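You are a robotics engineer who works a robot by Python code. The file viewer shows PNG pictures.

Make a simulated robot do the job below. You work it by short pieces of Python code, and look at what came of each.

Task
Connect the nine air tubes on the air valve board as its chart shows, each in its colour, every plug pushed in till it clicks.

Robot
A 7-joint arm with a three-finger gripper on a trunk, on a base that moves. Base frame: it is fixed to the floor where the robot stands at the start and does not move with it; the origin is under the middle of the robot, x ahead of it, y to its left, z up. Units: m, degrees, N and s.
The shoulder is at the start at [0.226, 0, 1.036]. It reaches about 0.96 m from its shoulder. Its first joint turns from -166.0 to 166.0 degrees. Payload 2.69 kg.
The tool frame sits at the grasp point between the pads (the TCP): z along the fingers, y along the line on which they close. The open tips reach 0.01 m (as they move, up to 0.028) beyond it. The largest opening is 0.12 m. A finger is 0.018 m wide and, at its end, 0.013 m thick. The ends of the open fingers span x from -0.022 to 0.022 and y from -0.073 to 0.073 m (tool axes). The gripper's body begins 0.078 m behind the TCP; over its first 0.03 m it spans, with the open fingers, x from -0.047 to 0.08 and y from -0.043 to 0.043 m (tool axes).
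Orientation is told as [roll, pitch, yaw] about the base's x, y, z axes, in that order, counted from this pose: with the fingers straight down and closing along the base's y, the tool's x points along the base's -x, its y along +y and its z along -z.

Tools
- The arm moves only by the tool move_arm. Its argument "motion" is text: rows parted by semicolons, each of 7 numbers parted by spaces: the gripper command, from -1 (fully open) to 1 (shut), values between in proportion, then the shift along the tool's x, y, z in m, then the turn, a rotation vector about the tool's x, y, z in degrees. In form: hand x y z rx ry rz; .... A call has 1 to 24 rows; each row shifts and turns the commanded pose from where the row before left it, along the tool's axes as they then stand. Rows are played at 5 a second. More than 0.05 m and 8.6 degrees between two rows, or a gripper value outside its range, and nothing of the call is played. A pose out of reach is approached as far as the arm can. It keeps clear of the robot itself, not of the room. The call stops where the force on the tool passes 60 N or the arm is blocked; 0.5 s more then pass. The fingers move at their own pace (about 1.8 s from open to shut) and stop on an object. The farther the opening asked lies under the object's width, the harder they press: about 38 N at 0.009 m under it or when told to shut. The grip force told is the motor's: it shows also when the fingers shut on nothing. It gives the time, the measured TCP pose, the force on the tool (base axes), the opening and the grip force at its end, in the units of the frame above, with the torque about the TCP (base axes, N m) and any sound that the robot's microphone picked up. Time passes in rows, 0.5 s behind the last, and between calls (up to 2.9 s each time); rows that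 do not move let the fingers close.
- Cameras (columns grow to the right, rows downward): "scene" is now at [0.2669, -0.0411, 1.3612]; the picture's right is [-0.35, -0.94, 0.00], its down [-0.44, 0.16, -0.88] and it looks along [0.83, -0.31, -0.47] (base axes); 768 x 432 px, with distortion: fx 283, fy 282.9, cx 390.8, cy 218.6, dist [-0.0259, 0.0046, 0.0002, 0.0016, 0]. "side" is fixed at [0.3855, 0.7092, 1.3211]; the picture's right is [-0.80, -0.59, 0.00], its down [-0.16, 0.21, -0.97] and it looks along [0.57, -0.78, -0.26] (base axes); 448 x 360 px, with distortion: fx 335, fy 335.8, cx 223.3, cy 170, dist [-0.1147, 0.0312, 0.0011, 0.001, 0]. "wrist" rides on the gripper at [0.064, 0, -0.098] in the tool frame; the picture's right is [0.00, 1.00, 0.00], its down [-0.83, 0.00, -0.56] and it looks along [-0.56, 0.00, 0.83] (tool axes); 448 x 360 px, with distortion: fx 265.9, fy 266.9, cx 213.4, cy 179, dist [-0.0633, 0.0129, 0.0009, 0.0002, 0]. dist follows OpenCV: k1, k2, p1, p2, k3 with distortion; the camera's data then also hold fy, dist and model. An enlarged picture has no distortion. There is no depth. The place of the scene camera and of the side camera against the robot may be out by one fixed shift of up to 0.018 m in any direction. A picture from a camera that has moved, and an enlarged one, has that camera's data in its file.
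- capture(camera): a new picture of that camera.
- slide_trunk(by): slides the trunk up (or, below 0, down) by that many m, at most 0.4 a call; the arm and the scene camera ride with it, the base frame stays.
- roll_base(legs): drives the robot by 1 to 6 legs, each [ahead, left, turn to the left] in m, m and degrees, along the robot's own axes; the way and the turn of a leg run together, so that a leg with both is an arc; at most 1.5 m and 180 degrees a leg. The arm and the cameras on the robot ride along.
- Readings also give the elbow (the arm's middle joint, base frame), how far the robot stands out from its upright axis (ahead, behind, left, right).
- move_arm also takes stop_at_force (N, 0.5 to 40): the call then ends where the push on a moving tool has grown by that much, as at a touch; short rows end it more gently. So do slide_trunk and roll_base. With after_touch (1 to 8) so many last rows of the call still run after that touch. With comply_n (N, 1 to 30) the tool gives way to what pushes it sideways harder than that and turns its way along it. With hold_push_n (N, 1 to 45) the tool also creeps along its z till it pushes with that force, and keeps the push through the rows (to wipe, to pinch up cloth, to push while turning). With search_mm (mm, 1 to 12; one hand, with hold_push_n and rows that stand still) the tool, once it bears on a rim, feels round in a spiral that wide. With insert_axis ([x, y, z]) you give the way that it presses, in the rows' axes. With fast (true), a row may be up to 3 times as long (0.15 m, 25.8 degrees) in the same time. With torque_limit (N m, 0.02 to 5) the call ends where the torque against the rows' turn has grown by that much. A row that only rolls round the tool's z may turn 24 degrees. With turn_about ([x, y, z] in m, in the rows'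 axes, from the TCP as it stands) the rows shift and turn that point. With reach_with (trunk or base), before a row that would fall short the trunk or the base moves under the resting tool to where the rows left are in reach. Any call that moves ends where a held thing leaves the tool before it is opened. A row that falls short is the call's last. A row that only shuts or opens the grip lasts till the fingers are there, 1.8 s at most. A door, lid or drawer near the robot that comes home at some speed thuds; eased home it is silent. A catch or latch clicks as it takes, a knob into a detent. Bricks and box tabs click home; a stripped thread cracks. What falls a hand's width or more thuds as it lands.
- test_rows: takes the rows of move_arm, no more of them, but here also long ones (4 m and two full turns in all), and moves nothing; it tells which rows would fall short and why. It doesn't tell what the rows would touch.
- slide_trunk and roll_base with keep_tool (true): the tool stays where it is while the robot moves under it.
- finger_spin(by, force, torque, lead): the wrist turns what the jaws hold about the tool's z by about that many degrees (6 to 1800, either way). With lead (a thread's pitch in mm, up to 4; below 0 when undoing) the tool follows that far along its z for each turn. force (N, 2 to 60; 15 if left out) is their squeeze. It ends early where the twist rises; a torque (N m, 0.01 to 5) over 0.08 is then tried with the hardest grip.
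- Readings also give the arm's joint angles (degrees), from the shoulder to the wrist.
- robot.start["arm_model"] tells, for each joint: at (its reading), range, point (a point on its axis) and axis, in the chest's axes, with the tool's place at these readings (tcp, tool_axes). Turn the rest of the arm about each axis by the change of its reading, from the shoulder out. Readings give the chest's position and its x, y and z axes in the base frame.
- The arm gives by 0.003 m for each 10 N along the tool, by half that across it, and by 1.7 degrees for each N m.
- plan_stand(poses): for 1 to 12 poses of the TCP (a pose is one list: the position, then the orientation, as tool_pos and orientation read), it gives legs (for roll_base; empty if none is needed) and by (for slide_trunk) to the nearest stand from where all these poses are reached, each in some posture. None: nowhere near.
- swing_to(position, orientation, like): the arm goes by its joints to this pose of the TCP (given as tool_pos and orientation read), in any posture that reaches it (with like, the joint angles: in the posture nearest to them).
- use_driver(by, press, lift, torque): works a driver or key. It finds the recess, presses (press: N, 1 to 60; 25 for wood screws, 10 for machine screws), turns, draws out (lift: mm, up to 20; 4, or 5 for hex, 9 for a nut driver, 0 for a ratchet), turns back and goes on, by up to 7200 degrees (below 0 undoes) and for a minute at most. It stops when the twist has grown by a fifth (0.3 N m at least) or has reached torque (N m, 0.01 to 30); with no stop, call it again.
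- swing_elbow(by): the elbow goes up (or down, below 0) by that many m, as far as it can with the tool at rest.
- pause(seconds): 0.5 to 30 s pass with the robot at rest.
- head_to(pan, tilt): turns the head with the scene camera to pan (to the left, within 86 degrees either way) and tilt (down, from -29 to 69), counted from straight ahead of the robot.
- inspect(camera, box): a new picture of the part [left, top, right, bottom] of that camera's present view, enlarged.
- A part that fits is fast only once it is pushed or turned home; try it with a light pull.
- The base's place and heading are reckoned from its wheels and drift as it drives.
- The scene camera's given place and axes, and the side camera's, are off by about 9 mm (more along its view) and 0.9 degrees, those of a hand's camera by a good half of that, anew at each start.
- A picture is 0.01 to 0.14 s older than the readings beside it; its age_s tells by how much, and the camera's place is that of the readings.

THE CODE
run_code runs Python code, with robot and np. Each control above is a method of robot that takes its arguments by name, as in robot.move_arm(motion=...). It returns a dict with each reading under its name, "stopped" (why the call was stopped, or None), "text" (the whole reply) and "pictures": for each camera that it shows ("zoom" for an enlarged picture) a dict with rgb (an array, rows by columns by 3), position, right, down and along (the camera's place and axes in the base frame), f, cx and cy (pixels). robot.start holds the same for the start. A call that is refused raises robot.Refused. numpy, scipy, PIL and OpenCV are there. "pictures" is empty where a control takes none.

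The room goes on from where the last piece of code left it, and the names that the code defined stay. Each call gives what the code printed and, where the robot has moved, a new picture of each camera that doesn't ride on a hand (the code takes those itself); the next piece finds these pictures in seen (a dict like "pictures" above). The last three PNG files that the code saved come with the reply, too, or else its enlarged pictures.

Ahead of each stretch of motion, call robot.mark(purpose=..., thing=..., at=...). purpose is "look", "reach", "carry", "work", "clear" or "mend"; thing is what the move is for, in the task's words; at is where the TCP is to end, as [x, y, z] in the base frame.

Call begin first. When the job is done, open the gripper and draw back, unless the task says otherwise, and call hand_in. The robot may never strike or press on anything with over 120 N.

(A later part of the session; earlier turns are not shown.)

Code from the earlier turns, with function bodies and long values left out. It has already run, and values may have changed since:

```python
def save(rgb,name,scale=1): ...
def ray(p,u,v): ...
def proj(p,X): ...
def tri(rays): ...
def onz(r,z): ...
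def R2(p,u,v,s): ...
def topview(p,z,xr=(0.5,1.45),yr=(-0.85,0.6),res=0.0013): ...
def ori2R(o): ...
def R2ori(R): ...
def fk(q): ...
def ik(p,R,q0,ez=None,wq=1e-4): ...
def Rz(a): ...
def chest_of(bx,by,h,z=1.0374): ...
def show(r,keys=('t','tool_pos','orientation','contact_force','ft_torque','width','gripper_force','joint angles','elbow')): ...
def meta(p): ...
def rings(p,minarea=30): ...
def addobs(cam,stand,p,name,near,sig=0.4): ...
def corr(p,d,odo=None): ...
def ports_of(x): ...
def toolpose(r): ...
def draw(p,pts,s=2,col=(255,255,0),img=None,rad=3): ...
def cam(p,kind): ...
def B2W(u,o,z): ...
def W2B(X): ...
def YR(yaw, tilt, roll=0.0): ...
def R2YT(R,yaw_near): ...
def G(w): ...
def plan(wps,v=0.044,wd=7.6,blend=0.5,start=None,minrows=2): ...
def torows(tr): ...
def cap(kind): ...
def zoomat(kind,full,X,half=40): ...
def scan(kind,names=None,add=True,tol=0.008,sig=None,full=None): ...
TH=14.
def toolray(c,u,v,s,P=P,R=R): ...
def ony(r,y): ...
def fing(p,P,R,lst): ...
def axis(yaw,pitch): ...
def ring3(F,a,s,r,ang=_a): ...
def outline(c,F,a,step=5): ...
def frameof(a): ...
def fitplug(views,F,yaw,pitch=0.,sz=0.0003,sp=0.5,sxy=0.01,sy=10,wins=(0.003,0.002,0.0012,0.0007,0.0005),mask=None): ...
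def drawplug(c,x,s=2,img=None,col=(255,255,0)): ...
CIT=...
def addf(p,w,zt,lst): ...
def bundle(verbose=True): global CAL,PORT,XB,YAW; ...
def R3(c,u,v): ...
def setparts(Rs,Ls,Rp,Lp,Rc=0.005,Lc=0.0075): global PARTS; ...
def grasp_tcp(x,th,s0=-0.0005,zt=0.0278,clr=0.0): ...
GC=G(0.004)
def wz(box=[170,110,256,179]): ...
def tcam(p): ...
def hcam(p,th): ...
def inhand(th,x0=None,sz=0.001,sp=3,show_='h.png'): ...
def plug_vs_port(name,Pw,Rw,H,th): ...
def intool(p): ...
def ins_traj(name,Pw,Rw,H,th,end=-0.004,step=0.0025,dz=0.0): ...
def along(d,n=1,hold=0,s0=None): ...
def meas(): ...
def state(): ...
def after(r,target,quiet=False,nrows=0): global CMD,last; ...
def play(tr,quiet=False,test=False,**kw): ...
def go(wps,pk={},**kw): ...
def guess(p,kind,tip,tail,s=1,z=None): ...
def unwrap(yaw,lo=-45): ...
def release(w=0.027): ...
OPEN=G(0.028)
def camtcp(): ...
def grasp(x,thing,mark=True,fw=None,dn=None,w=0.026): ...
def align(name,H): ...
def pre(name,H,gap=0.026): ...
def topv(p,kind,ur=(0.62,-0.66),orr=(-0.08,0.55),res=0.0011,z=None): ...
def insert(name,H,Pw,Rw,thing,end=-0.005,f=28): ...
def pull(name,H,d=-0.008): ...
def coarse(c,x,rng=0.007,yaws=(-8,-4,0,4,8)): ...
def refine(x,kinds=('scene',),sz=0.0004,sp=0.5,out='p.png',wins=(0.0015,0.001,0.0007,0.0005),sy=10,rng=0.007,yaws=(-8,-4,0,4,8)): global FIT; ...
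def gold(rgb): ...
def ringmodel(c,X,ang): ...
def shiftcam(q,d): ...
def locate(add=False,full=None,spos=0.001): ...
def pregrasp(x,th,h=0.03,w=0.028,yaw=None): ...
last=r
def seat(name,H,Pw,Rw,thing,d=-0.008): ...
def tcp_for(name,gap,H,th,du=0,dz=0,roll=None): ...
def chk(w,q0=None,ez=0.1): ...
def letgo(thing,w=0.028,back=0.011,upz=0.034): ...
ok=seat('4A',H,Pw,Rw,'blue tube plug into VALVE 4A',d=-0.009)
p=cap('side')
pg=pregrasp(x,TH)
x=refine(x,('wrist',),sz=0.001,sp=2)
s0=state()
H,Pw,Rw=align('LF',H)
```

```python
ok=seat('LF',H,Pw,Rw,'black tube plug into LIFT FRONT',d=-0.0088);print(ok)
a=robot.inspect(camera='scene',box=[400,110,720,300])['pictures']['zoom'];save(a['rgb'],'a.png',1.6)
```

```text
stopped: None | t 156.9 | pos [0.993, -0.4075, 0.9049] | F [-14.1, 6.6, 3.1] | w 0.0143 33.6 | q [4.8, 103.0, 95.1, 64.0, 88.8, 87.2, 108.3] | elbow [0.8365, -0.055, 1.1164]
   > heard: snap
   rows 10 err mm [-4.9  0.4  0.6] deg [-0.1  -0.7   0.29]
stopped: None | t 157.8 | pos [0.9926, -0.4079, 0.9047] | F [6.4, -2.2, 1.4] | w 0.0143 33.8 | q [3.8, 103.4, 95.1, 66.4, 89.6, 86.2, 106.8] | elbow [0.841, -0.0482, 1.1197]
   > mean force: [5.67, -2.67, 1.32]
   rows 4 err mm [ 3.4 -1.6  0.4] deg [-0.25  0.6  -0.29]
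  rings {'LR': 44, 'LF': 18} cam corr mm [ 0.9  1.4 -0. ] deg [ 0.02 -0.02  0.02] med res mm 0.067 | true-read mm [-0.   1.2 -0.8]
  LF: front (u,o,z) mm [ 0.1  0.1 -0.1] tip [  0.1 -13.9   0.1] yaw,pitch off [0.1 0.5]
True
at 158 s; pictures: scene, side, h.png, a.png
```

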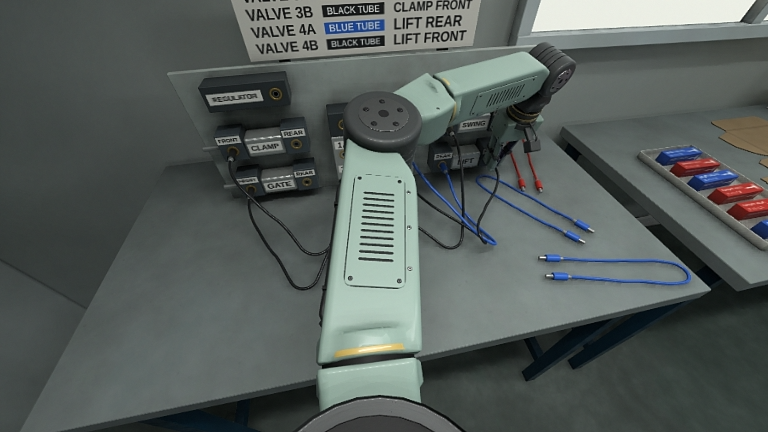

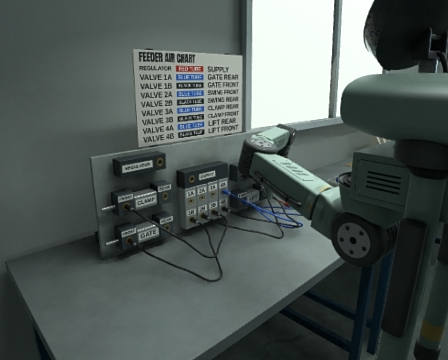

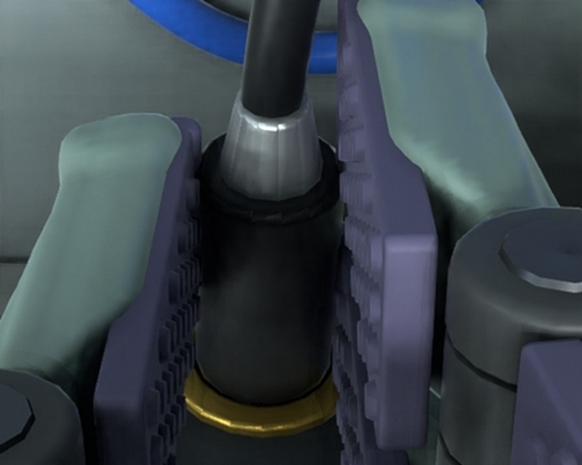

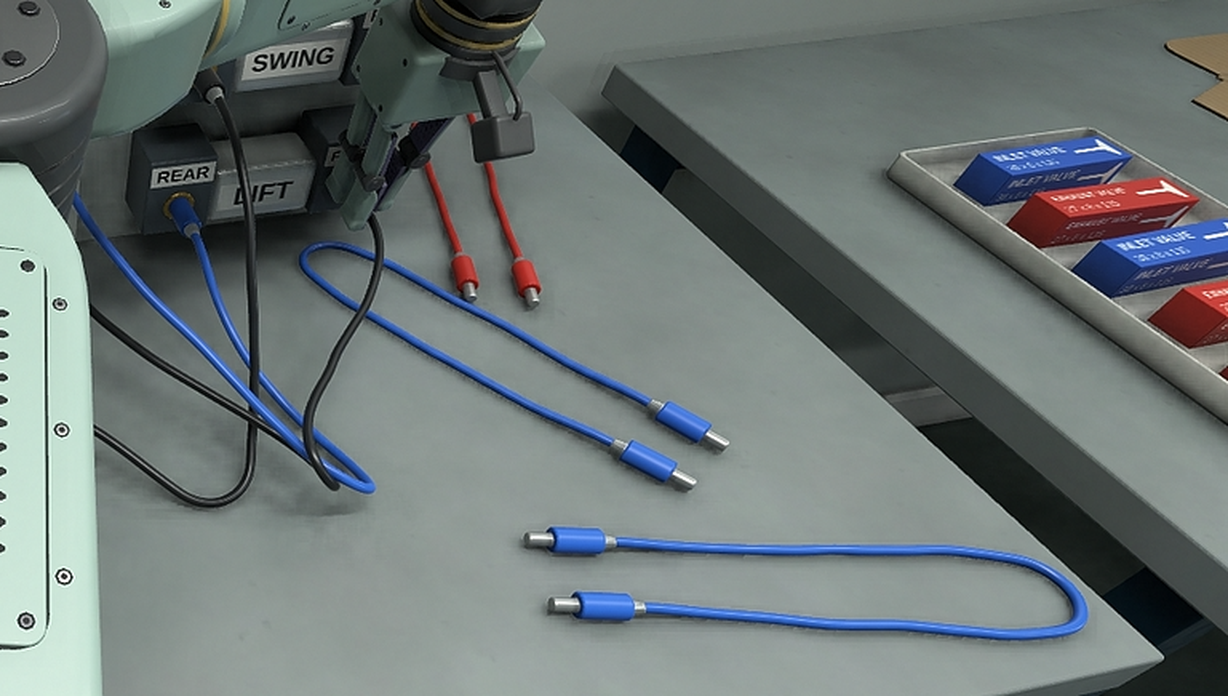

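```python
def go(wps,pk={},**kw):
    tr=plan(wps,**pk)
    if len(tr)>25:
        pk=dict(dict(v=0.044,wd=7.6),**pk)
        while len(tr)>25:
            pk['v']*=1.04;pk['wd']*=1.04;tr=plan(wps,**pk)
        if pk['v']>0.049 or pk['wd']>8.4:
            t=robot.test_rows(motion='; '.join(torows(tr)))['text']
            if 'every row is in reach' not in t: print('TEST:',t);raise RuntimeError('reach')
            print('  longer rows',round(pk['v'],3),round(pk['wd'],1));return play(tr,fast=True,**kw)
    return play(tr,test=True,**kw)
x=guess(a,'scene',(693,486),(613,445),1.6);x=refine(x,('scene',),out='p0.png');x[4]=0
x[:3]+=[0.0007,-0.002,0]
r=letgo('black tube plug in LIFT FRONT')
robot.mark(purpose='reach',thing='second blue tube, first plug',at=list(grasp_tcp(x,TH)))
pg=pregrasp(x,TH,w=0.024);print(pg)
r=go([[*B2W(-0.33,0.15,0.965),25,TH,0,OPEN],[*(np.array(pg[:3])+[0.005,0.005,0.045]),pg[3]-25,TH,0,G(0.024)],pg],pk=dict(wd=8.3))
x=refine(x,('wrist',),sz=0.001,sp=0.5)
save(cap('wrist')['rgb'],'a.png',2)
```

```text
plug [   0.7489   -0.4748    0.826  -154.3283   -0.0295] board(u,o) [-0.4098  0.2575] {'inl': 0.82, 'found': [np.float64(1.0)], 'med': 0.09, 'ok': True} moved mm [ 0.5 -1.3 -0. ]
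stopped: None | t 158.8 | pos [0.9791, -0.4035, 0.9386] | F [-0.3, 0.0, 0.0] | w 0.0285 0.1 | q [3.5, 106.1, 93.3, 67.3, 87.5, 89.1, 106.5] | elbow [0.8407, -0.0461, 1.1374]
   rows 3 err mm [-0.8  1.1  0.3] deg [-0.12  0.1  -0.19]
[np.float64(0.7754935692556186), np.float64(-0.46433028332094906), np.float64(0.8819941210288732), np.float64(205.6716783273983), np.float64(14.0), 0, 0.6]
  longer rows 0.051 9.7
stopped: None | t 164.1 | pos [0.7764, -0.4648, 0.8818] | F [0.3, 0.5, 0.0] | w 0.0244 0.1 | q [9.8, 107.8, 102.2, 76.6, 56.9, 76.1, -117.4] | elbow [0.8199, -0.0786, 1.1381]
   rows 24 err mm [ 0.9 -0.5 -0.2] deg [ 0.05  0.4  -0.29]
  plug [   0.7495   -0.478     0.8257 -154.961    -0.1016] board(u,o) [-0.4129  0.2564] {'inl': 0.95, 'found': [np.float64(0.96)], 'med': 0.056, 'ok': True} moved mm [-0.1 -1.2 -0.3]
at 164 s; pictures: scene, side, p0.png, p.png, a.png
```

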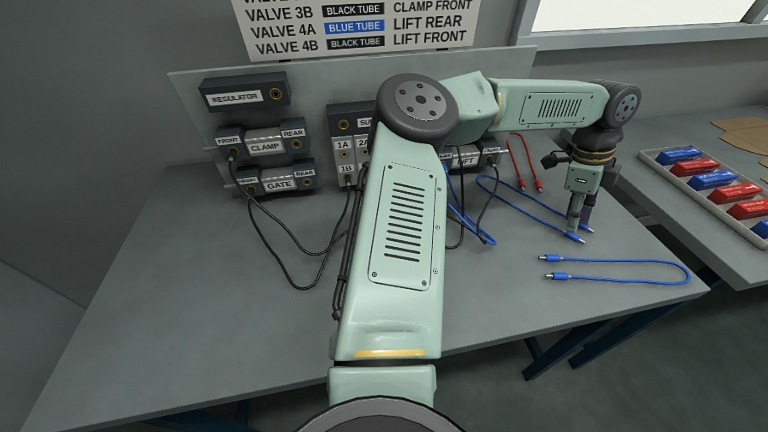

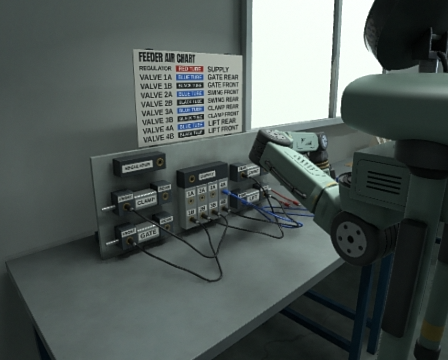

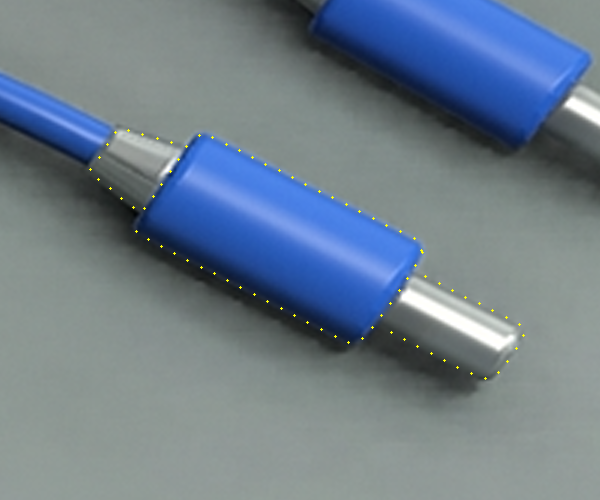

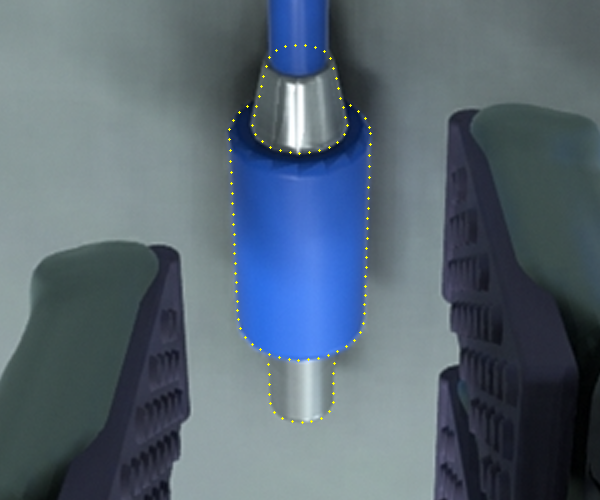

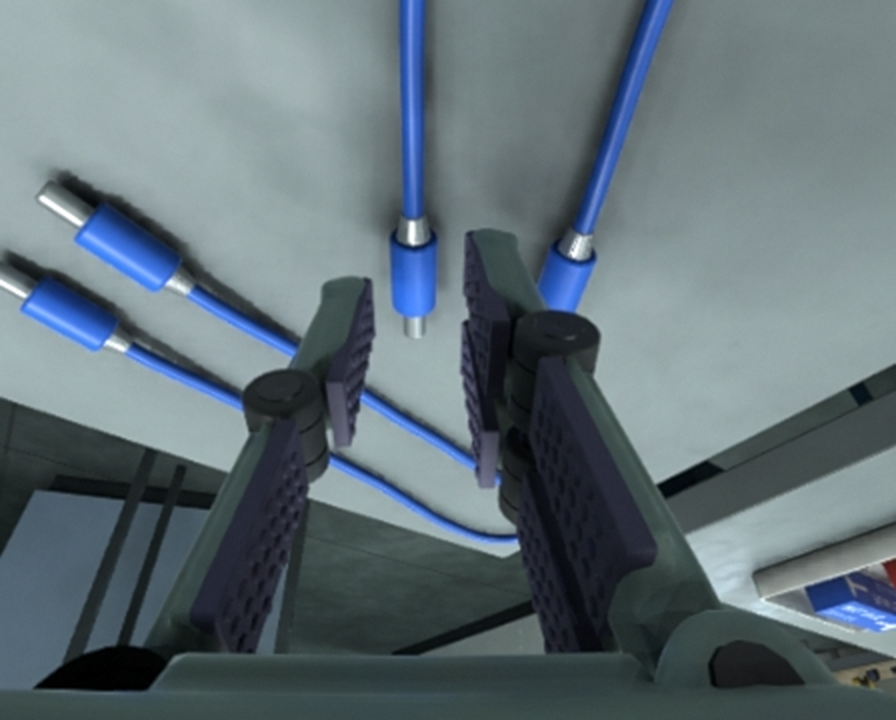

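```python
x[4]=0
H=grasp(x,'second blue tube, first plug',w=0.024)
assert 0.0125<last['width']<0.016
robot.mark(purpose='carry',thing='blue tube plug to SWING FRONT',at=list(pre('SF',H,0)[:3]))
s0=state()
r=go([[*(s0[:3]+[0.005,0.003,0.06]),s0[3]-12,TH,0,GC],[*B2W(-0.335,0.17,0.99),100,TH,0,GC],[*B2W(-0.303,0.115,1.01),5,TH,0,GC],pre('SF',H)],pk=dict(v=0.036,wd=8.0))
H,Pw,Rw=align('SF',H)
```

```text
cam-implied minus cmd mm [ 1.6 -2.2 -1.4]
stopped: None | t 166.1 | pos [0.776, -0.464, 0.8521] | F [-0.2, -0.7, 1.7] | w 0.014 36.9 | q [10.1, 105.9, 103.8, 77.5, 58.8, 73.9, -116.6] | elbow [0.8241, -0.0855, 1.1294]
   > mean force: [0.14, -0.36, 1.56]
   rows 6 err mm [0.5 1.8 0.4] deg [-0.59 -0.3   0.19]
  in hand [ 0.0288 -0.0002 -0.0258 -0.1766 -0.3216] {'inl': 0.88, 'found': [np.float64(0.68)], 'med': 0.082}
  longer rows 0.044 9.7
stopped: None | t 171.4 | pos [0.9671, -0.4029, 1.009] | F [0.0, -0.8, 0.5] | w 0.0146 38.0 | q [4.3, 110.0, 87.8, 64.8, 86.2, 95.7, 109.9] | elbow [0.8263, -0.0484, 1.1643]
   rows 24 err mm [-0.7 -0.7 -0.3] deg [0.05 0.2  0.  ]
  in hand [ 0.0286  0.0002 -0.0257  0.6977 -0.0773] {'inl': 0.84, 'found': [np.float64(0.68)], 'med': 0.064}
  rings {'4B': 24, 'LR': 44, 'LF': 29, 'SR': 45, 'SF': 42} cam corr mm [ 0.8  0.2 -0.3] deg [ 0.   -0.03 -0.09] med res mm 0.078 | true-read mm [0.  0.9 0.1]
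  SF: front (u,o,z) mm [ 0.5 26.8  0. ] tip [ 0.8 12.8  0.1] yaw,pitch off [1.1 0.1]
at 171 s; pictures: scene, side, h.png
```

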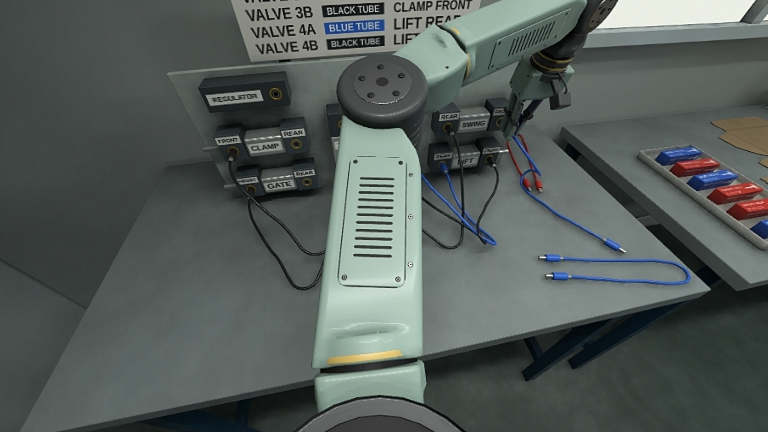

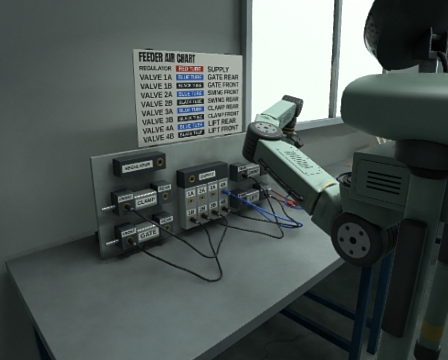

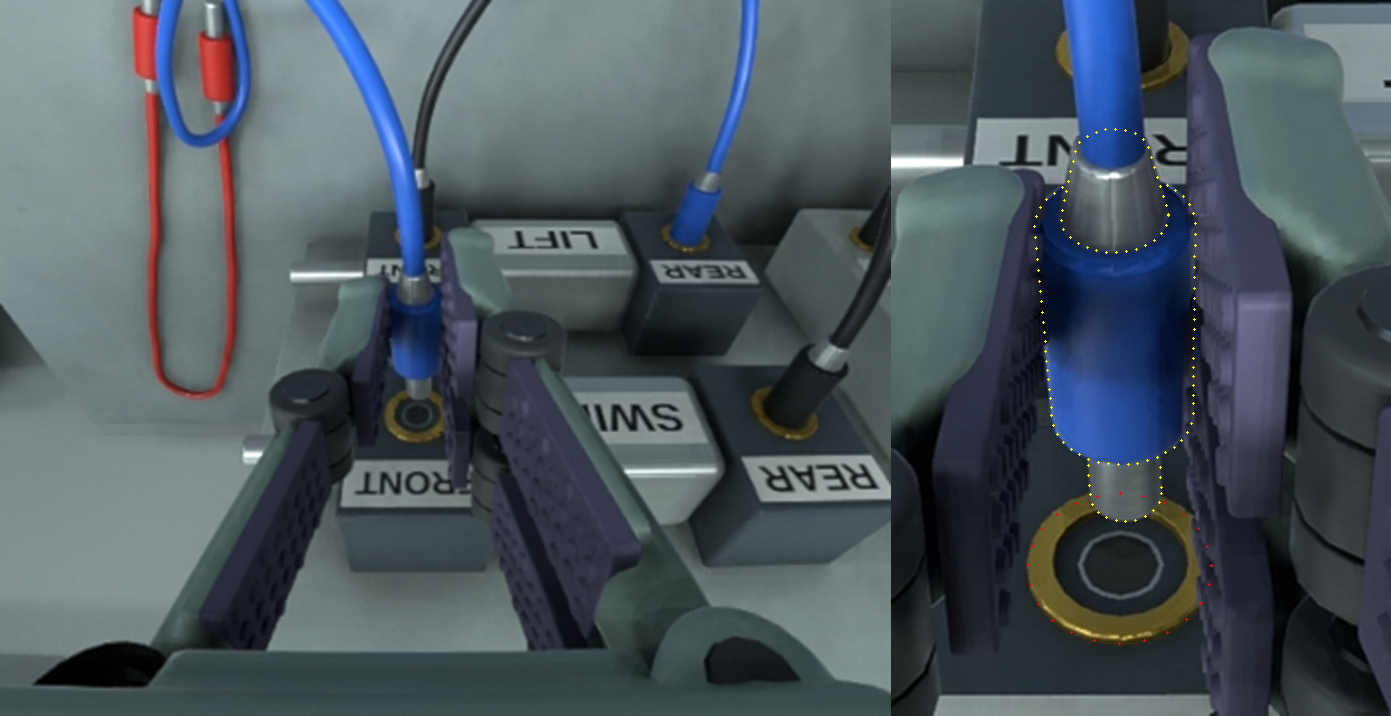

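```python
ok=seat('SF',H,Pw,Rw,'blue tube plug into SWING FRONT',d=-0.0088);print(ok)
a=robot.inspect(camera='scene',box=[400,110,720,300])['pictures']['zoom'];save(a['rgb'],'a.png',1.6)
```

```text
stopped: None | t 173.7 | pos [0.9919, -0.408, 1.0109] | F [-13.1, 7.0, 0.3] | w 0.0146 38.1 | q [8.0, 109.1, 88.9, 54.7, 86.5, 96.3, 117.5] | elbow [0.8215, -0.0684, 1.1571]
   > heard: snap
   rows 10 err mm [-6.6 -0.4  1.8] deg [-0.11 -1.2   0.29]
stopped: None | t 174.7 | pos [0.9932, -0.4068, 1.0095] | F [3.7, -4.2, 1.8] | w 0.0146 37.7 | q [6.4, 109.3, 88.7, 58.0, 87.1, 95.1, 115.7] | elbow [0.8229, -0.0586, 1.1588]
   > mean force: [4.56, -3.49, 1.5]
   rows 4 err mm [ 3.3 -0.7  0.4] deg [-0.2  0.3 -0.1]
  rings {'LR': 44, 'LF': 22, 'SR': 45, 'SF': 18} cam corr mm [ 0.5  0.4 -0.4] deg [ 0.03 -0.06 -0.02] med res mm 0.074 | true-read mm [-0.2  0.5  0.1]
  SF: front (u,o,z) mm [0.2 0.5 0.6] tip [  0.2 -13.5   0.7] yaw,pitch off [0.  0.3]
True
at 175 s; pictures: scene, side, h.png, a.png
```

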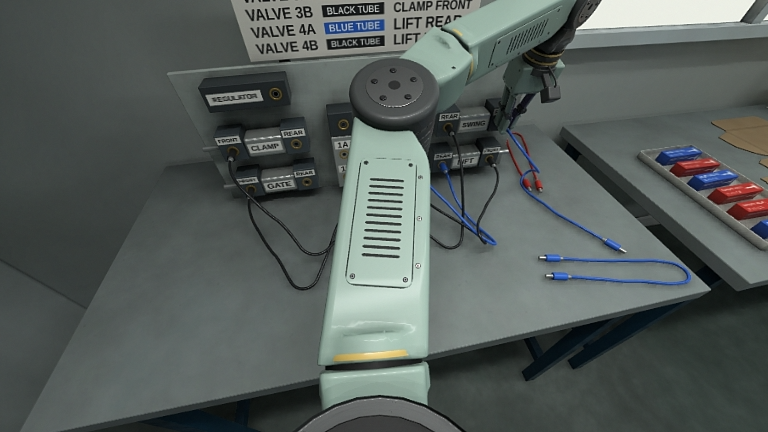

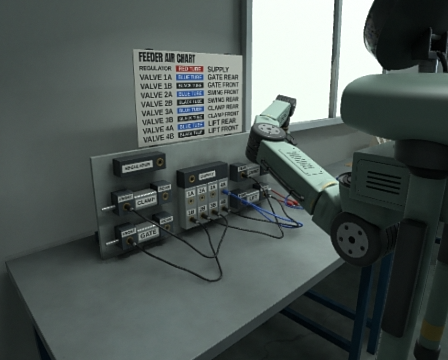

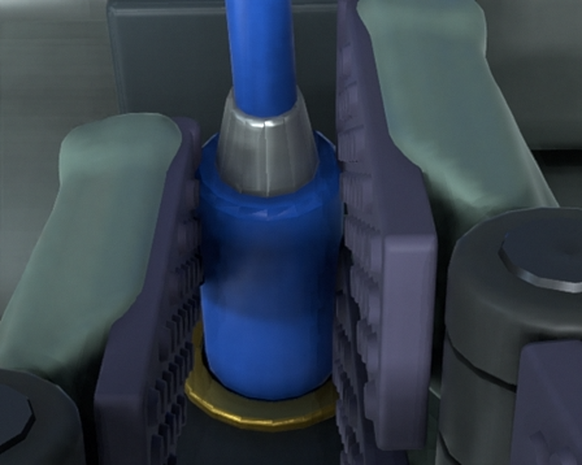

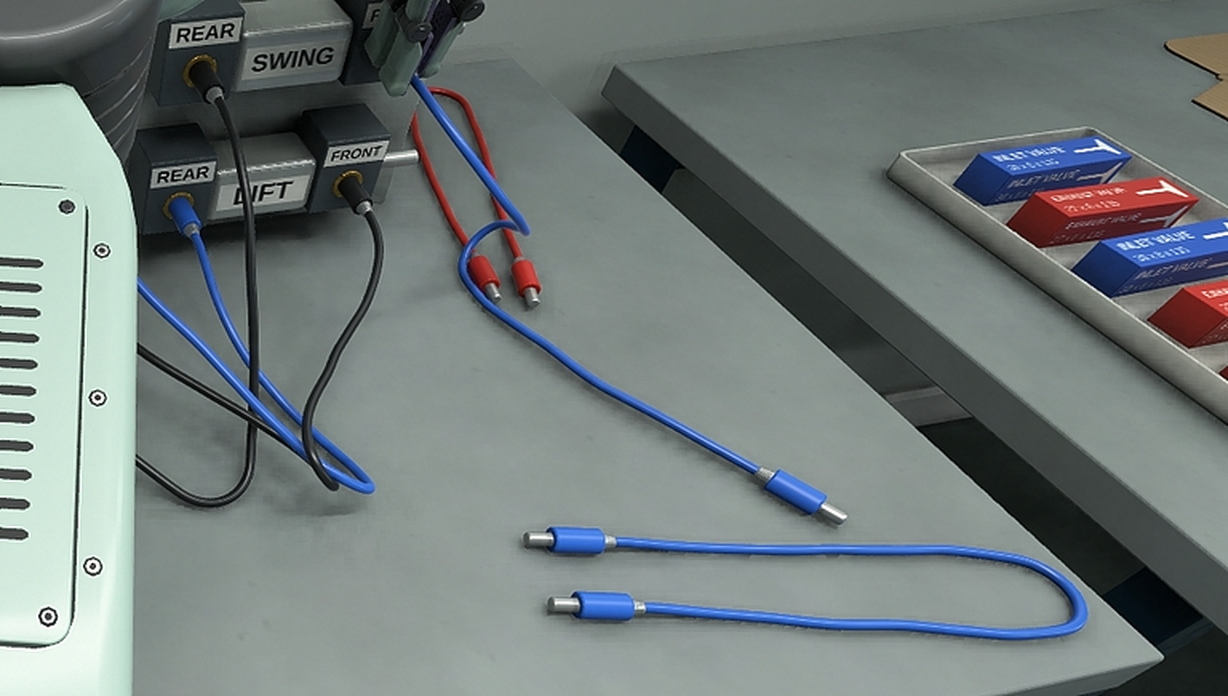

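```python
x=guess(a,'scene',(843,519),(758,471),1.6);x=refine(x,('scene',),out='p0.png');x[4]=0
x[:3]+=[0.0007,-0.003,0]
r=letgo('blue tube plug in SWING FRONT')
robot.mark(purpose='reach',thing='second blue tube, second plug',at=list(grasp_tcp(x,TH)))
pg=pregrasp(x,TH,w=0.024);print(pg)
r=go([[*B2W(-0.33,0.16,1.05),25,TH,0,OPEN],[*(np.array(pg[:3])+[0.0,0.005,0.07]),pg[3]-30,TH,0,G(0.024)],pg],pk=dict(wd=8.3))
x=refine(x,('wrist',),sz=0.001,sp=1)
save(cap('wrist')['rgb'],'a.png',2)
```

```text
plug [   0.6964   -0.5374    0.826  -160.5949   -0.0281] board(u,o) [-0.4807  0.2982] {'inl': 0.84, 'found': [np.float64(1.0)], 'med': 0.088, 'ok': True} moved mm [-0.8  0.3  0. ]
stopped: None | t 176.0 | pos [0.9805, -0.4058, 1.0457] | F [-0.4, -0.9, 0.3] | w 0.0281 0.0 | q [7.3, 112.1, 87.3, 56.4, 85.4, 98.2, 116.2] | elbow [0.8159, -0.0648, 1.1787]
   rows 3 err mm [-0.  -1.4  2.6] deg [-0.2 -0.2 -0.1]
[np.float64(0.7241891311666021), np.float64(-0.5308944154333541), np.float64(0.882004458219559), np.float64(199.4051412747168), np.float64(14.0), 0, 0.6]
  longer rows 0.051 9.7
stopped: None | t 181.3 | pos [0.7242, -0.5305, 0.8825] | F [0.7, 0.4, -0.3] | w 0.0243 0.0 | q [22.7, 103.1, 99.1, 64.1, 61.3, 81.9, -114.4] | elbow [0.7861, -0.1478, 1.1157]
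   rows 24 err mm [0.  0.4 0.5] deg [-0.13  0.2  -0.1 ]
  plug [   0.6975   -0.5396    0.8257 -160.828    -0.368 ] board(u,o) [-0.4827  0.2967] {'inl': 0.97, 'found': [np.float64(0.96)], 'med': 0.074, 'ok': True} moved mm [ 0.4  0.8 -0.3]
at 181 s; pictures: scene, side, p0.png, p.png, a.png
```

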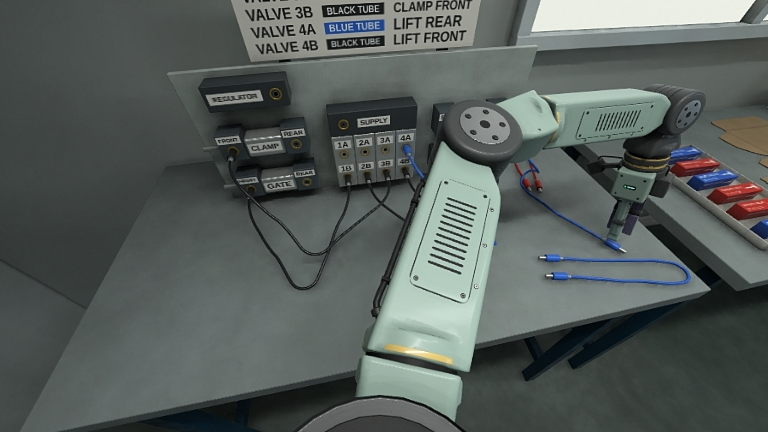

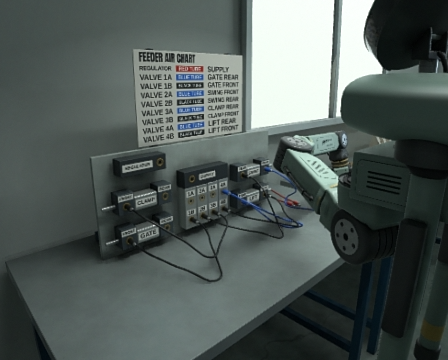

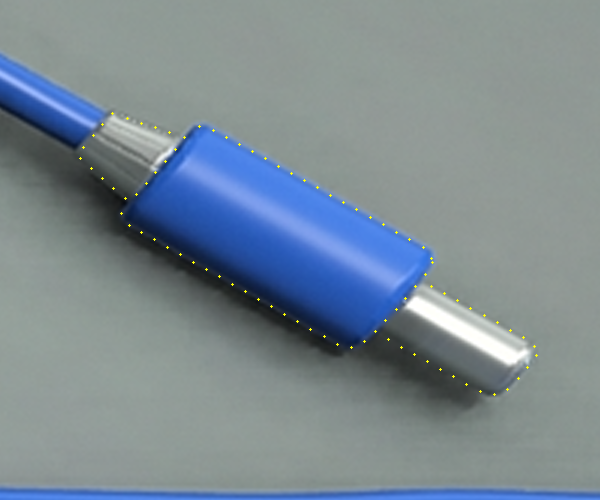

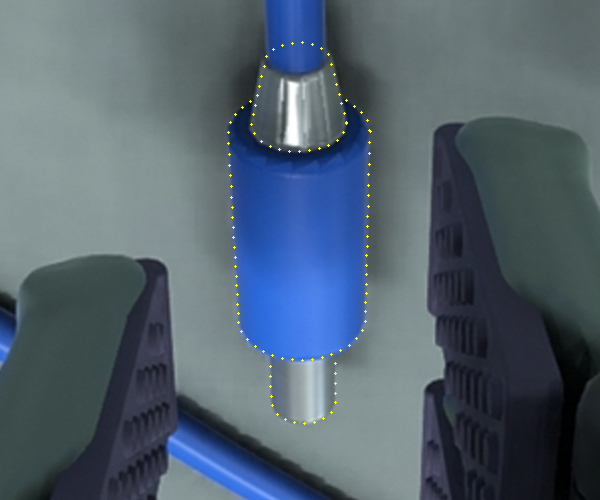

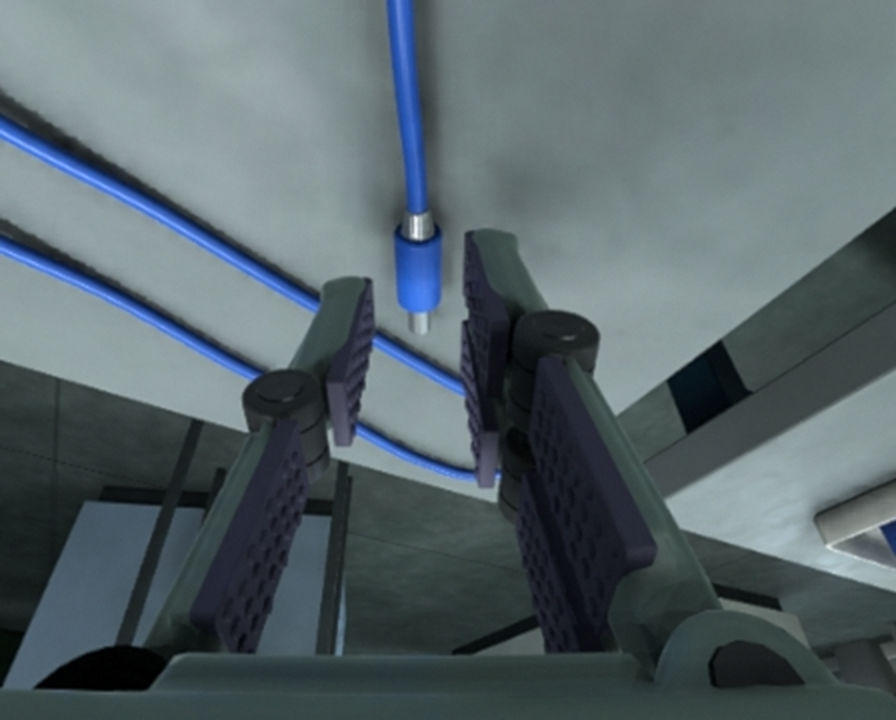

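```python
x[4]=0
H=grasp(x,'second blue tube, second plug',w=0.024)
assert 0.0125<last['width']<0.016
robot.mark(purpose='carry',thing='blue tube plug to VALVE 2A',at=list(pre('2A',H,0)[:3]))
s0=state()
r=go([[*(s0[:3]+[0.005,0.008,0.07]),s0[3]-14,TH,0,GC],[*B2W(-0.25,0.30,1.03),110,TH,0,GC],[*B2W(-0.01,0.2,1.02),30,TH,0,GC],[*B2W(0.024,0.11,0.975),-4,TH,0,GC],pre('2A',H)],pk=dict(v=0.04,wd=8.0))
H,Pw,Rw=align('2A',H)
```

```text
cam-implied minus cmd mm [ 0.5 -0.  -1.1]
stopped: None | t 183.2 | pos [0.725, -0.529, 0.8518] | F [0.7, -0.8, 1.2] | w 0.0139 33.5 | q [22.2, 101.2, 100.5, 65.9, 63.0, 78.9, -114.6] | elbow [0.7884, -0.1457, 1.1011]
   > mean force: [0.12, -0.52, 1.24]
   rows 6 err mm [0.4 1.2 0.1] deg [-0.22 -0.2   0.19]
  in hand [ 0.029  -0.0001 -0.0257  0.1053 -0.6222] {'inl': 0.88, 'found': [np.float64(0.69)], 'med': 0.081}
  longer rows 0.049 9.7
stopped: None | t 188.5 | pos [1.0243, -0.0811, 0.9672] | F [0.1, -0.2, -0.5] | w 0.0144 33.1 | q [-46.0, 101.6, 75.8, 102.6, 87.7, 93.6, 121.5] | elbow [0.8155, 0.2477, 1.1177]
   rows 24 err mm [-0.3  2.1 -1.8] deg [-0.05  0.4   0.1 ]
  in hand [ 0.0288  0.0003 -0.0256  1.0881 -0.1774] {'inl': 0.9, 'found': [np.float64(0.69)], 'med': 0.06}
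  rings {'GR': 60, '2A': 47, '3A': 26, '4A': 43, '1B': 28, '2B': 9, '3B': 44, '4B': 44} cam corr mm [-0.2  0.8 -0.7] deg [ 0.06 -0.07 -0.1 ] med res mm 0.079 | true-read mm [-0.  -0.7  0.1]
  2A: front (u,o,z) mm [ 1.6 26.5 -1.2] tip [ 1.9 12.5 -1.2] yaw,pitch off [1.1 0.3]
at 189 s; pictures: scene, side, h.png
```

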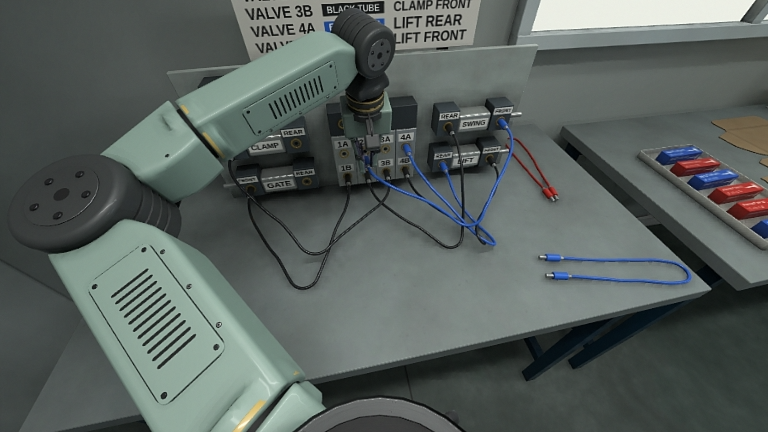

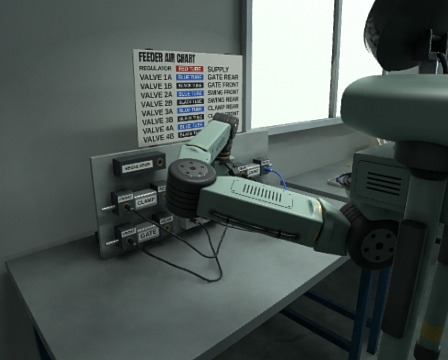

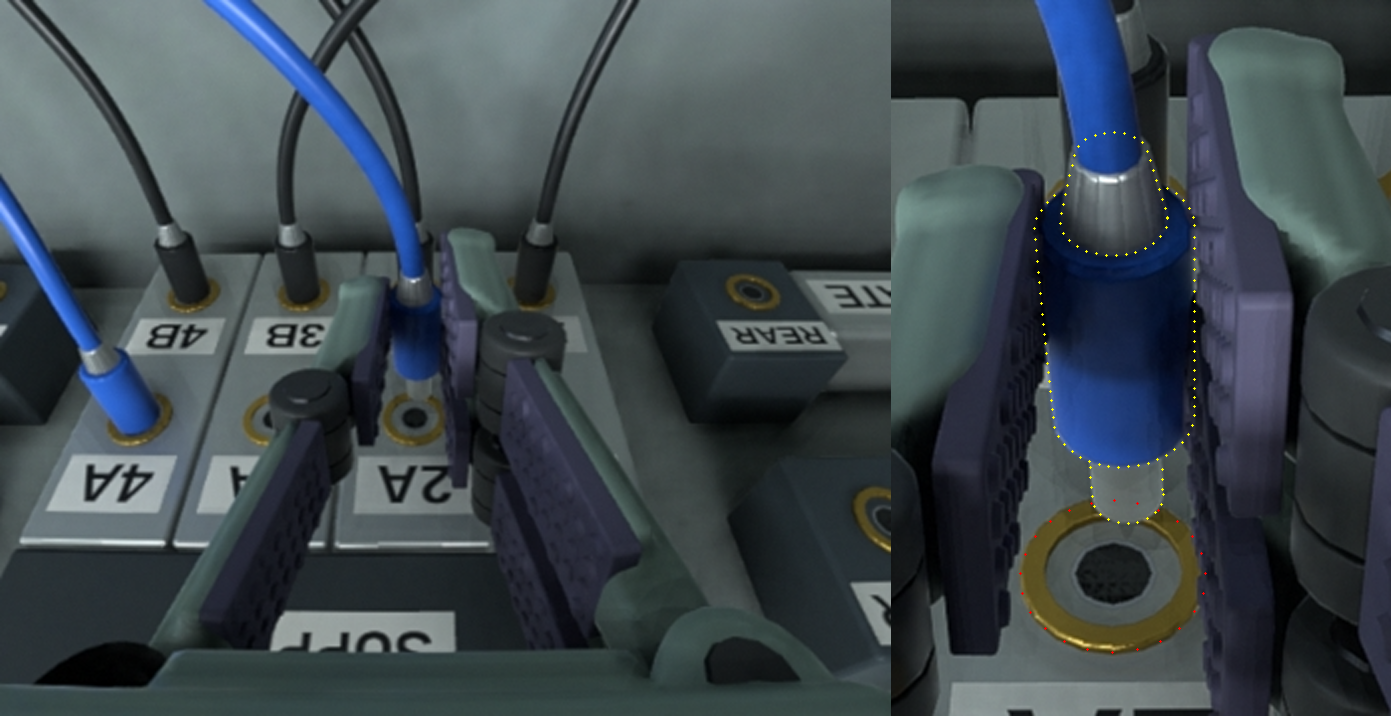

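```python
ok=seat('2A',H,Pw,Rw,'blue tube plug into VALVE 2A',d=-0.0088);print(ok)
a=robot.inspect(camera='scene',box=[400,110,720,300])['pictures']['zoom'];save(a['rgb'],'a.png',1.6)
```

```text
stopped: None | t 191.1 | pos [1.0507, -0.089, 0.97] | F [-13.0, 4.6, 0.9] | w 0.0144 33.0 | q [-42.4, 101.9, 77.0, 95.1, 87.4, 94.2, 126.6] | elbow [0.8251, 0.2282, 1.1199]
   > heard: snap
   rows 10 err mm [-4.6 -0.5  1.2] deg [-0.24 -1.2   0.2 ]
stopped: None | t 191.9 | pos [1.0504, -0.0878, 0.9702] | F [7.3, 0.2, -1.1] | w 0.0144 33.4 | q [-43.3, 101.9, 76.8, 96.8, 88.1, 93.3, 125.7] | elbow [0.8258, 0.2332, 1.1191]
   > mean force: [7.21, -1.06, -0.48]
   rows 4 err mm [ 3.8 -0.8  1.4] deg [-0.14  0.1   0.19]
  rings {'GR': 60, '1A': 34, '2A': 19, '3A': 51, '4A': 43, '1B': 44, '2B': 20, '3B': 44, '4B': 44} cam corr mm [ 0.1 -0.6 -1. ] deg [-0.04 -0.11 -0.01] med res mm 0.091 | true-read mm [-0.3  0.1 -0.8]
  2A: front (u,o,z) mm [-0.   0.2  0.6] tip [ -0.  -13.8   0.6] yaw,pitch off [ 0.1 -0. ]
True
at 192 s; pictures: scene, side, h.png, a.png
```

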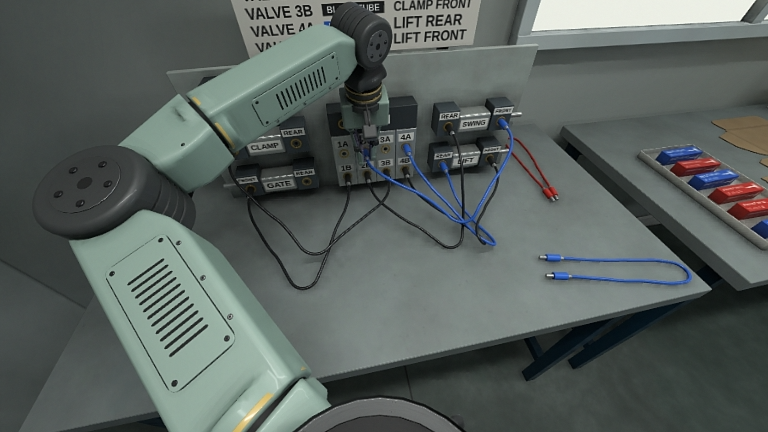

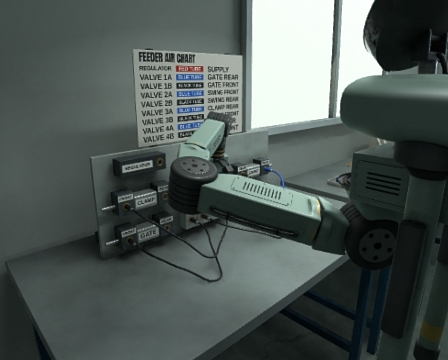

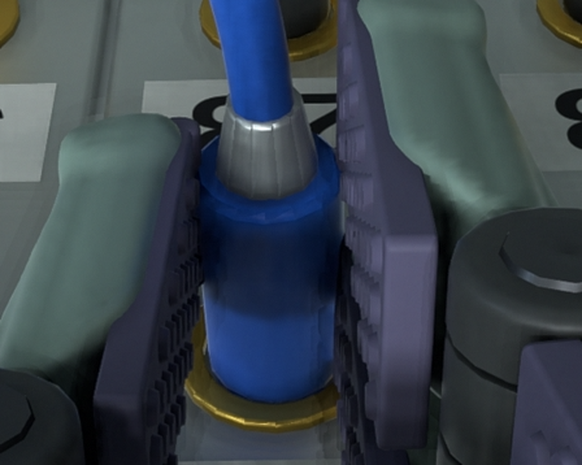

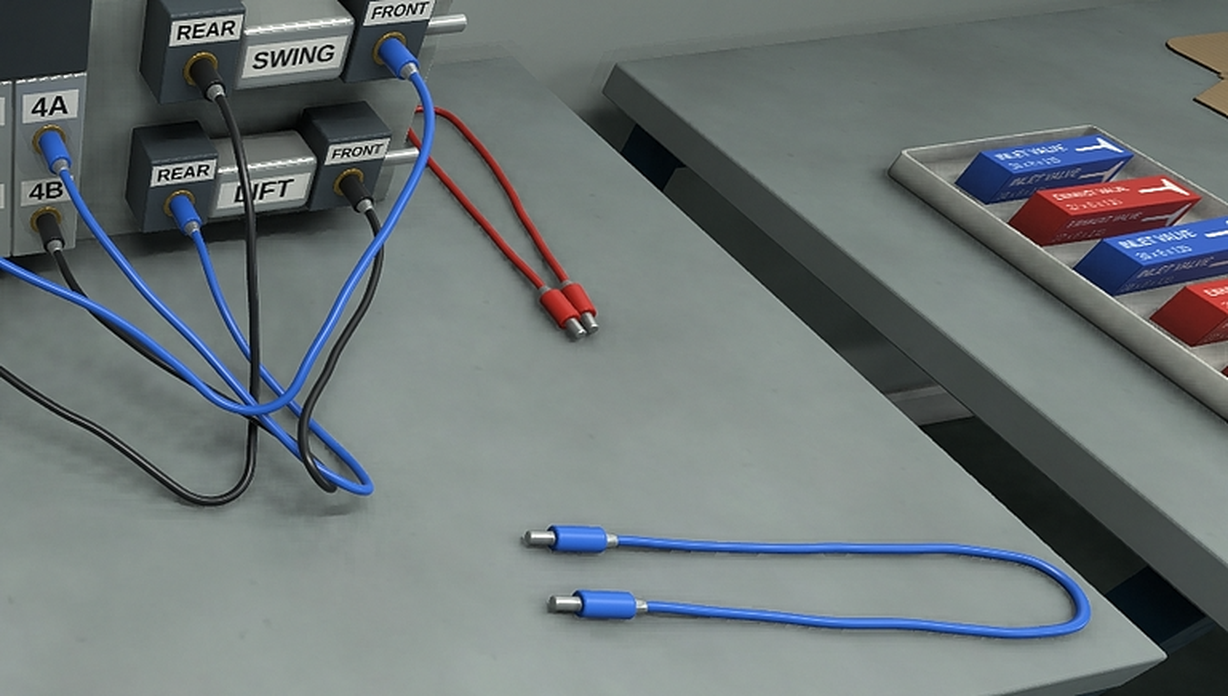

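```python
x=guess(a,'scene',(523,538),(618,541),1.6);x=refine(x,('scene',),out='p0.png');x[4]=0
x[:3]+=[0.0007,-0.002,0]
r=letgo('blue tube plug in VALVE 2A')
robot.mark(purpose='reach',thing='third blue tube, first plug',at=list(grasp_tcp(x,TH)))
pg=pregrasp(x,TH,w=0.026);print(pg)
r=go([[*B2W(0.0,0.17,1.02),-2,TH,0,OPEN],[*(np.array(pg[:3])+[0.005,0.03,0.08]),pg[3]-10,TH,0,G(0.026)],pg])
x=refine(x,('wrist',),sz=0.001,sp=0.5)
save(cap('wrist')['rgb'],'a.png',2)
```

```text
plug [ 0.7371 -0.3704  0.826  65.2979 -0.1022] board(u,o) [-0.3091  0.2875] {'inl': 0.92, 'found': [np.float64(1.0)], 'med': 0.079, 'ok': True} moved mm [ 0.4 -0.7  0. ]
stopped: None | t 192.9 | pos [1.0371, -0.0862, 1.0039] | F [0.4, -0.3, 0.2] | w 0.0285 0.1 | q [-43.6, 104.5, 73.9, 96.4, 84.8, 96.2, 125.6] | elbow [0.8193, 0.231, 1.1373]
   rows 3 err mm [-0.2 -0.9  1.1] deg [-0.24 -0.3   0.19]
[np.float64(0.7257686140504348), np.float64(-0.3984459105341063), np.float64(0.8820114570282789), np.float64(65.2979407215837), np.float64(14.0), 0, 0.5666666666666667]
stopped: None | t 196.2 | pos [0.723, -0.3985, 0.8838] | F [-0.1, 0.6, -0.3] | w 0.0265 0.1 | q [14.7, 107.2, 96.9, 88.8, 72.8, 97.8, 2.5] | elbow [0.804, -0.1078, 1.1401]
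   rows 14 err mm [-2.8 -0.1  1.8] deg [-0.1   0.    0.39]
  plug [ 0.7374 -0.3704  0.8265 66.04    0.1398] board(u,o) [-0.3091  0.2872] {'inl': 0.96, 'found': [np.float64(0.92)], 'med': 0.069, 'ok': True} moved mm [-0.3  2.   0.5]
at 196 s; pictures: scene, side, p0.png, p.png, a.png
```

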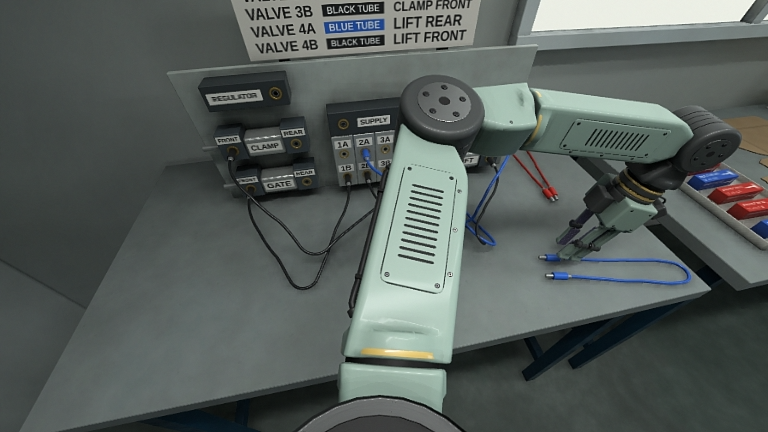

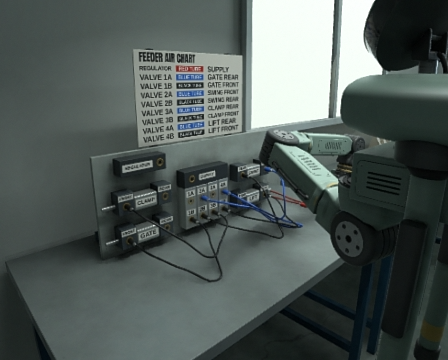

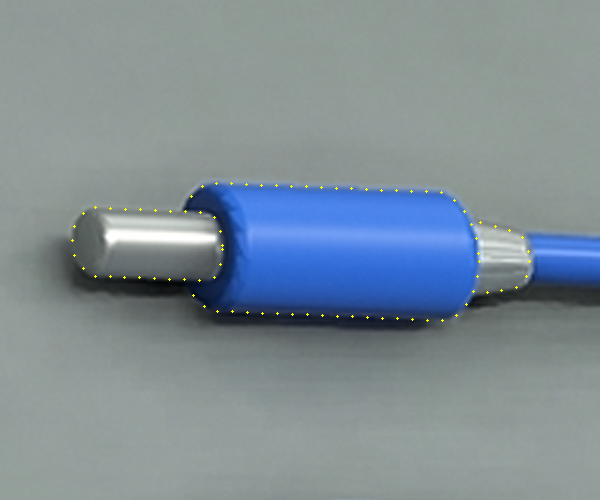

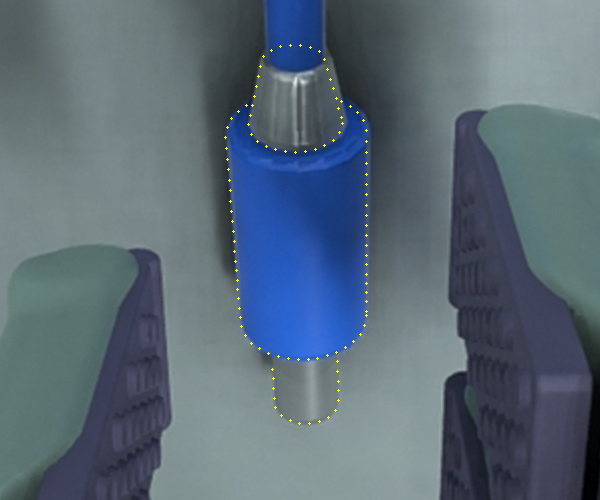

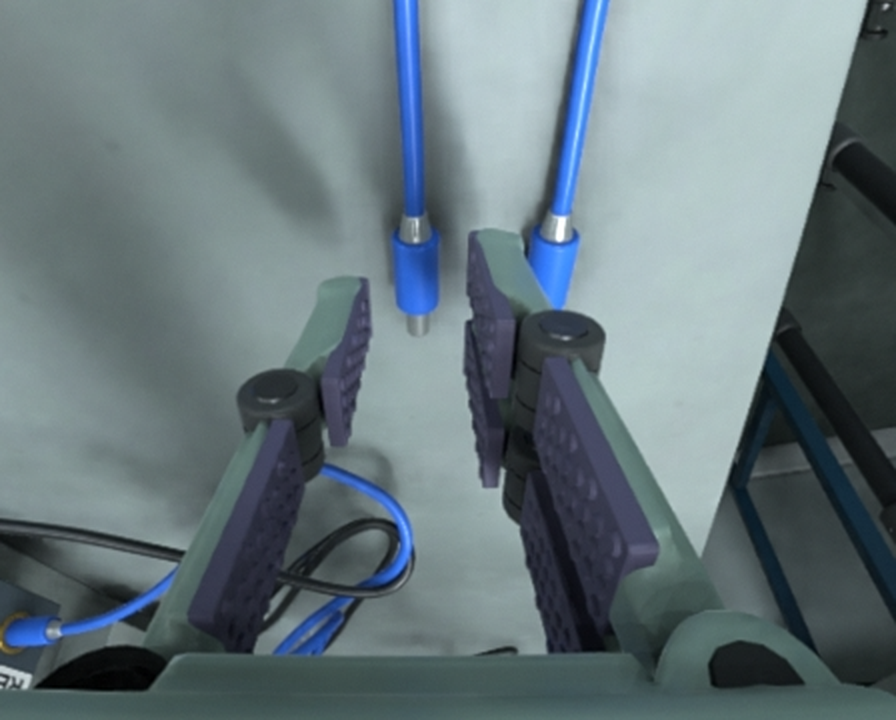

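```python
x[4]=0
H=grasp(x,'third blue tube, first plug',w=0.026)
assert 0.0125<last['width']<0.016
robot.mark(purpose='carry',thing='blue tube plug to VALVE 1A',at=list(pre('1A',H,0)[:3]))
s0=state()
r=go([[*(s0[:3]+[0.01,0.012,0.06]),s0[3]-4,TH,0,GC],[*B2W(-0.2,0.255,0.975),48,TH,0,GC],[*B2W(0.04,0.2,0.985),20,TH,0,GC],[*B2W(0.072,0.11,0.974),-6,TH,0,GC],pre('1A',H)],pk=dict(v=0.034,wd=8.0))
H,Pw,Rw=align('1A',H)
```

```text
cam-implied minus cmd mm [-1.1 -1.   2.2]
stopped: None | t 198.1 | pos [0.7268, -0.3963, 0.8516] | F [-0.6, 0.2, 1.9] | w 0.0135 32.4 | q [14.2, 105.1, 98.9, 90.3, 75.2, 95.0, 1.4] | elbow [0.8125, -0.1083, 1.1255]
   > mean force: [-0.91, 0.42, 1.81]
   rows 6 err mm [ 1.   0.3 -0.9] deg [-0.44 -0.3   0.  ]
  in hand [ 0.0275 -0.0002 -0.026  -0.3219 -0.0985] {'inl': 0.86, 'found': [np.float64(0.65)], 'med': 0.081}
stopped: None | t 202.6 | pos [1.0336, -0.0347, 0.9721] | F [0.2, -0.6, 0.0] | w 0.0145 32.5 | q [-51.2, 99.5, 73.7, 102.8, 88.6, 95.4, 126.3] | elbow [0.8003, 0.2765, 1.1063]
   rows 20 err mm [-0.8  1.5  2.8] deg [0.03 0.1  0.1 ]
  in hand [ 0.0275 -0.0002 -0.0259  0.102   0.0238] {'inl': 0.91, 'found': [np.float64(0.66)], 'med': 0.067}
  rings {'GR': 60, 'CR': 60, 'SUP': 33, '1A': 45, '2A': 20, '3A': 60, '4A': 27, '1B': 6, '2B': 44, '3B': 28, '4B': 44} cam corr mm [ 0.2  0.6 -1.7] deg [-0.09 -0.04 -0.05] med res mm 0.114 | true-read mm [ 1.2  0.9 -1.3]
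  1A: front (u,o,z) mm [ 2.7 26.   1.8] tip [ 2.9 12.   1.8] yaw,pitch off [0.6 0.2]
at 203 s; pictures: scene, side, h.png
```

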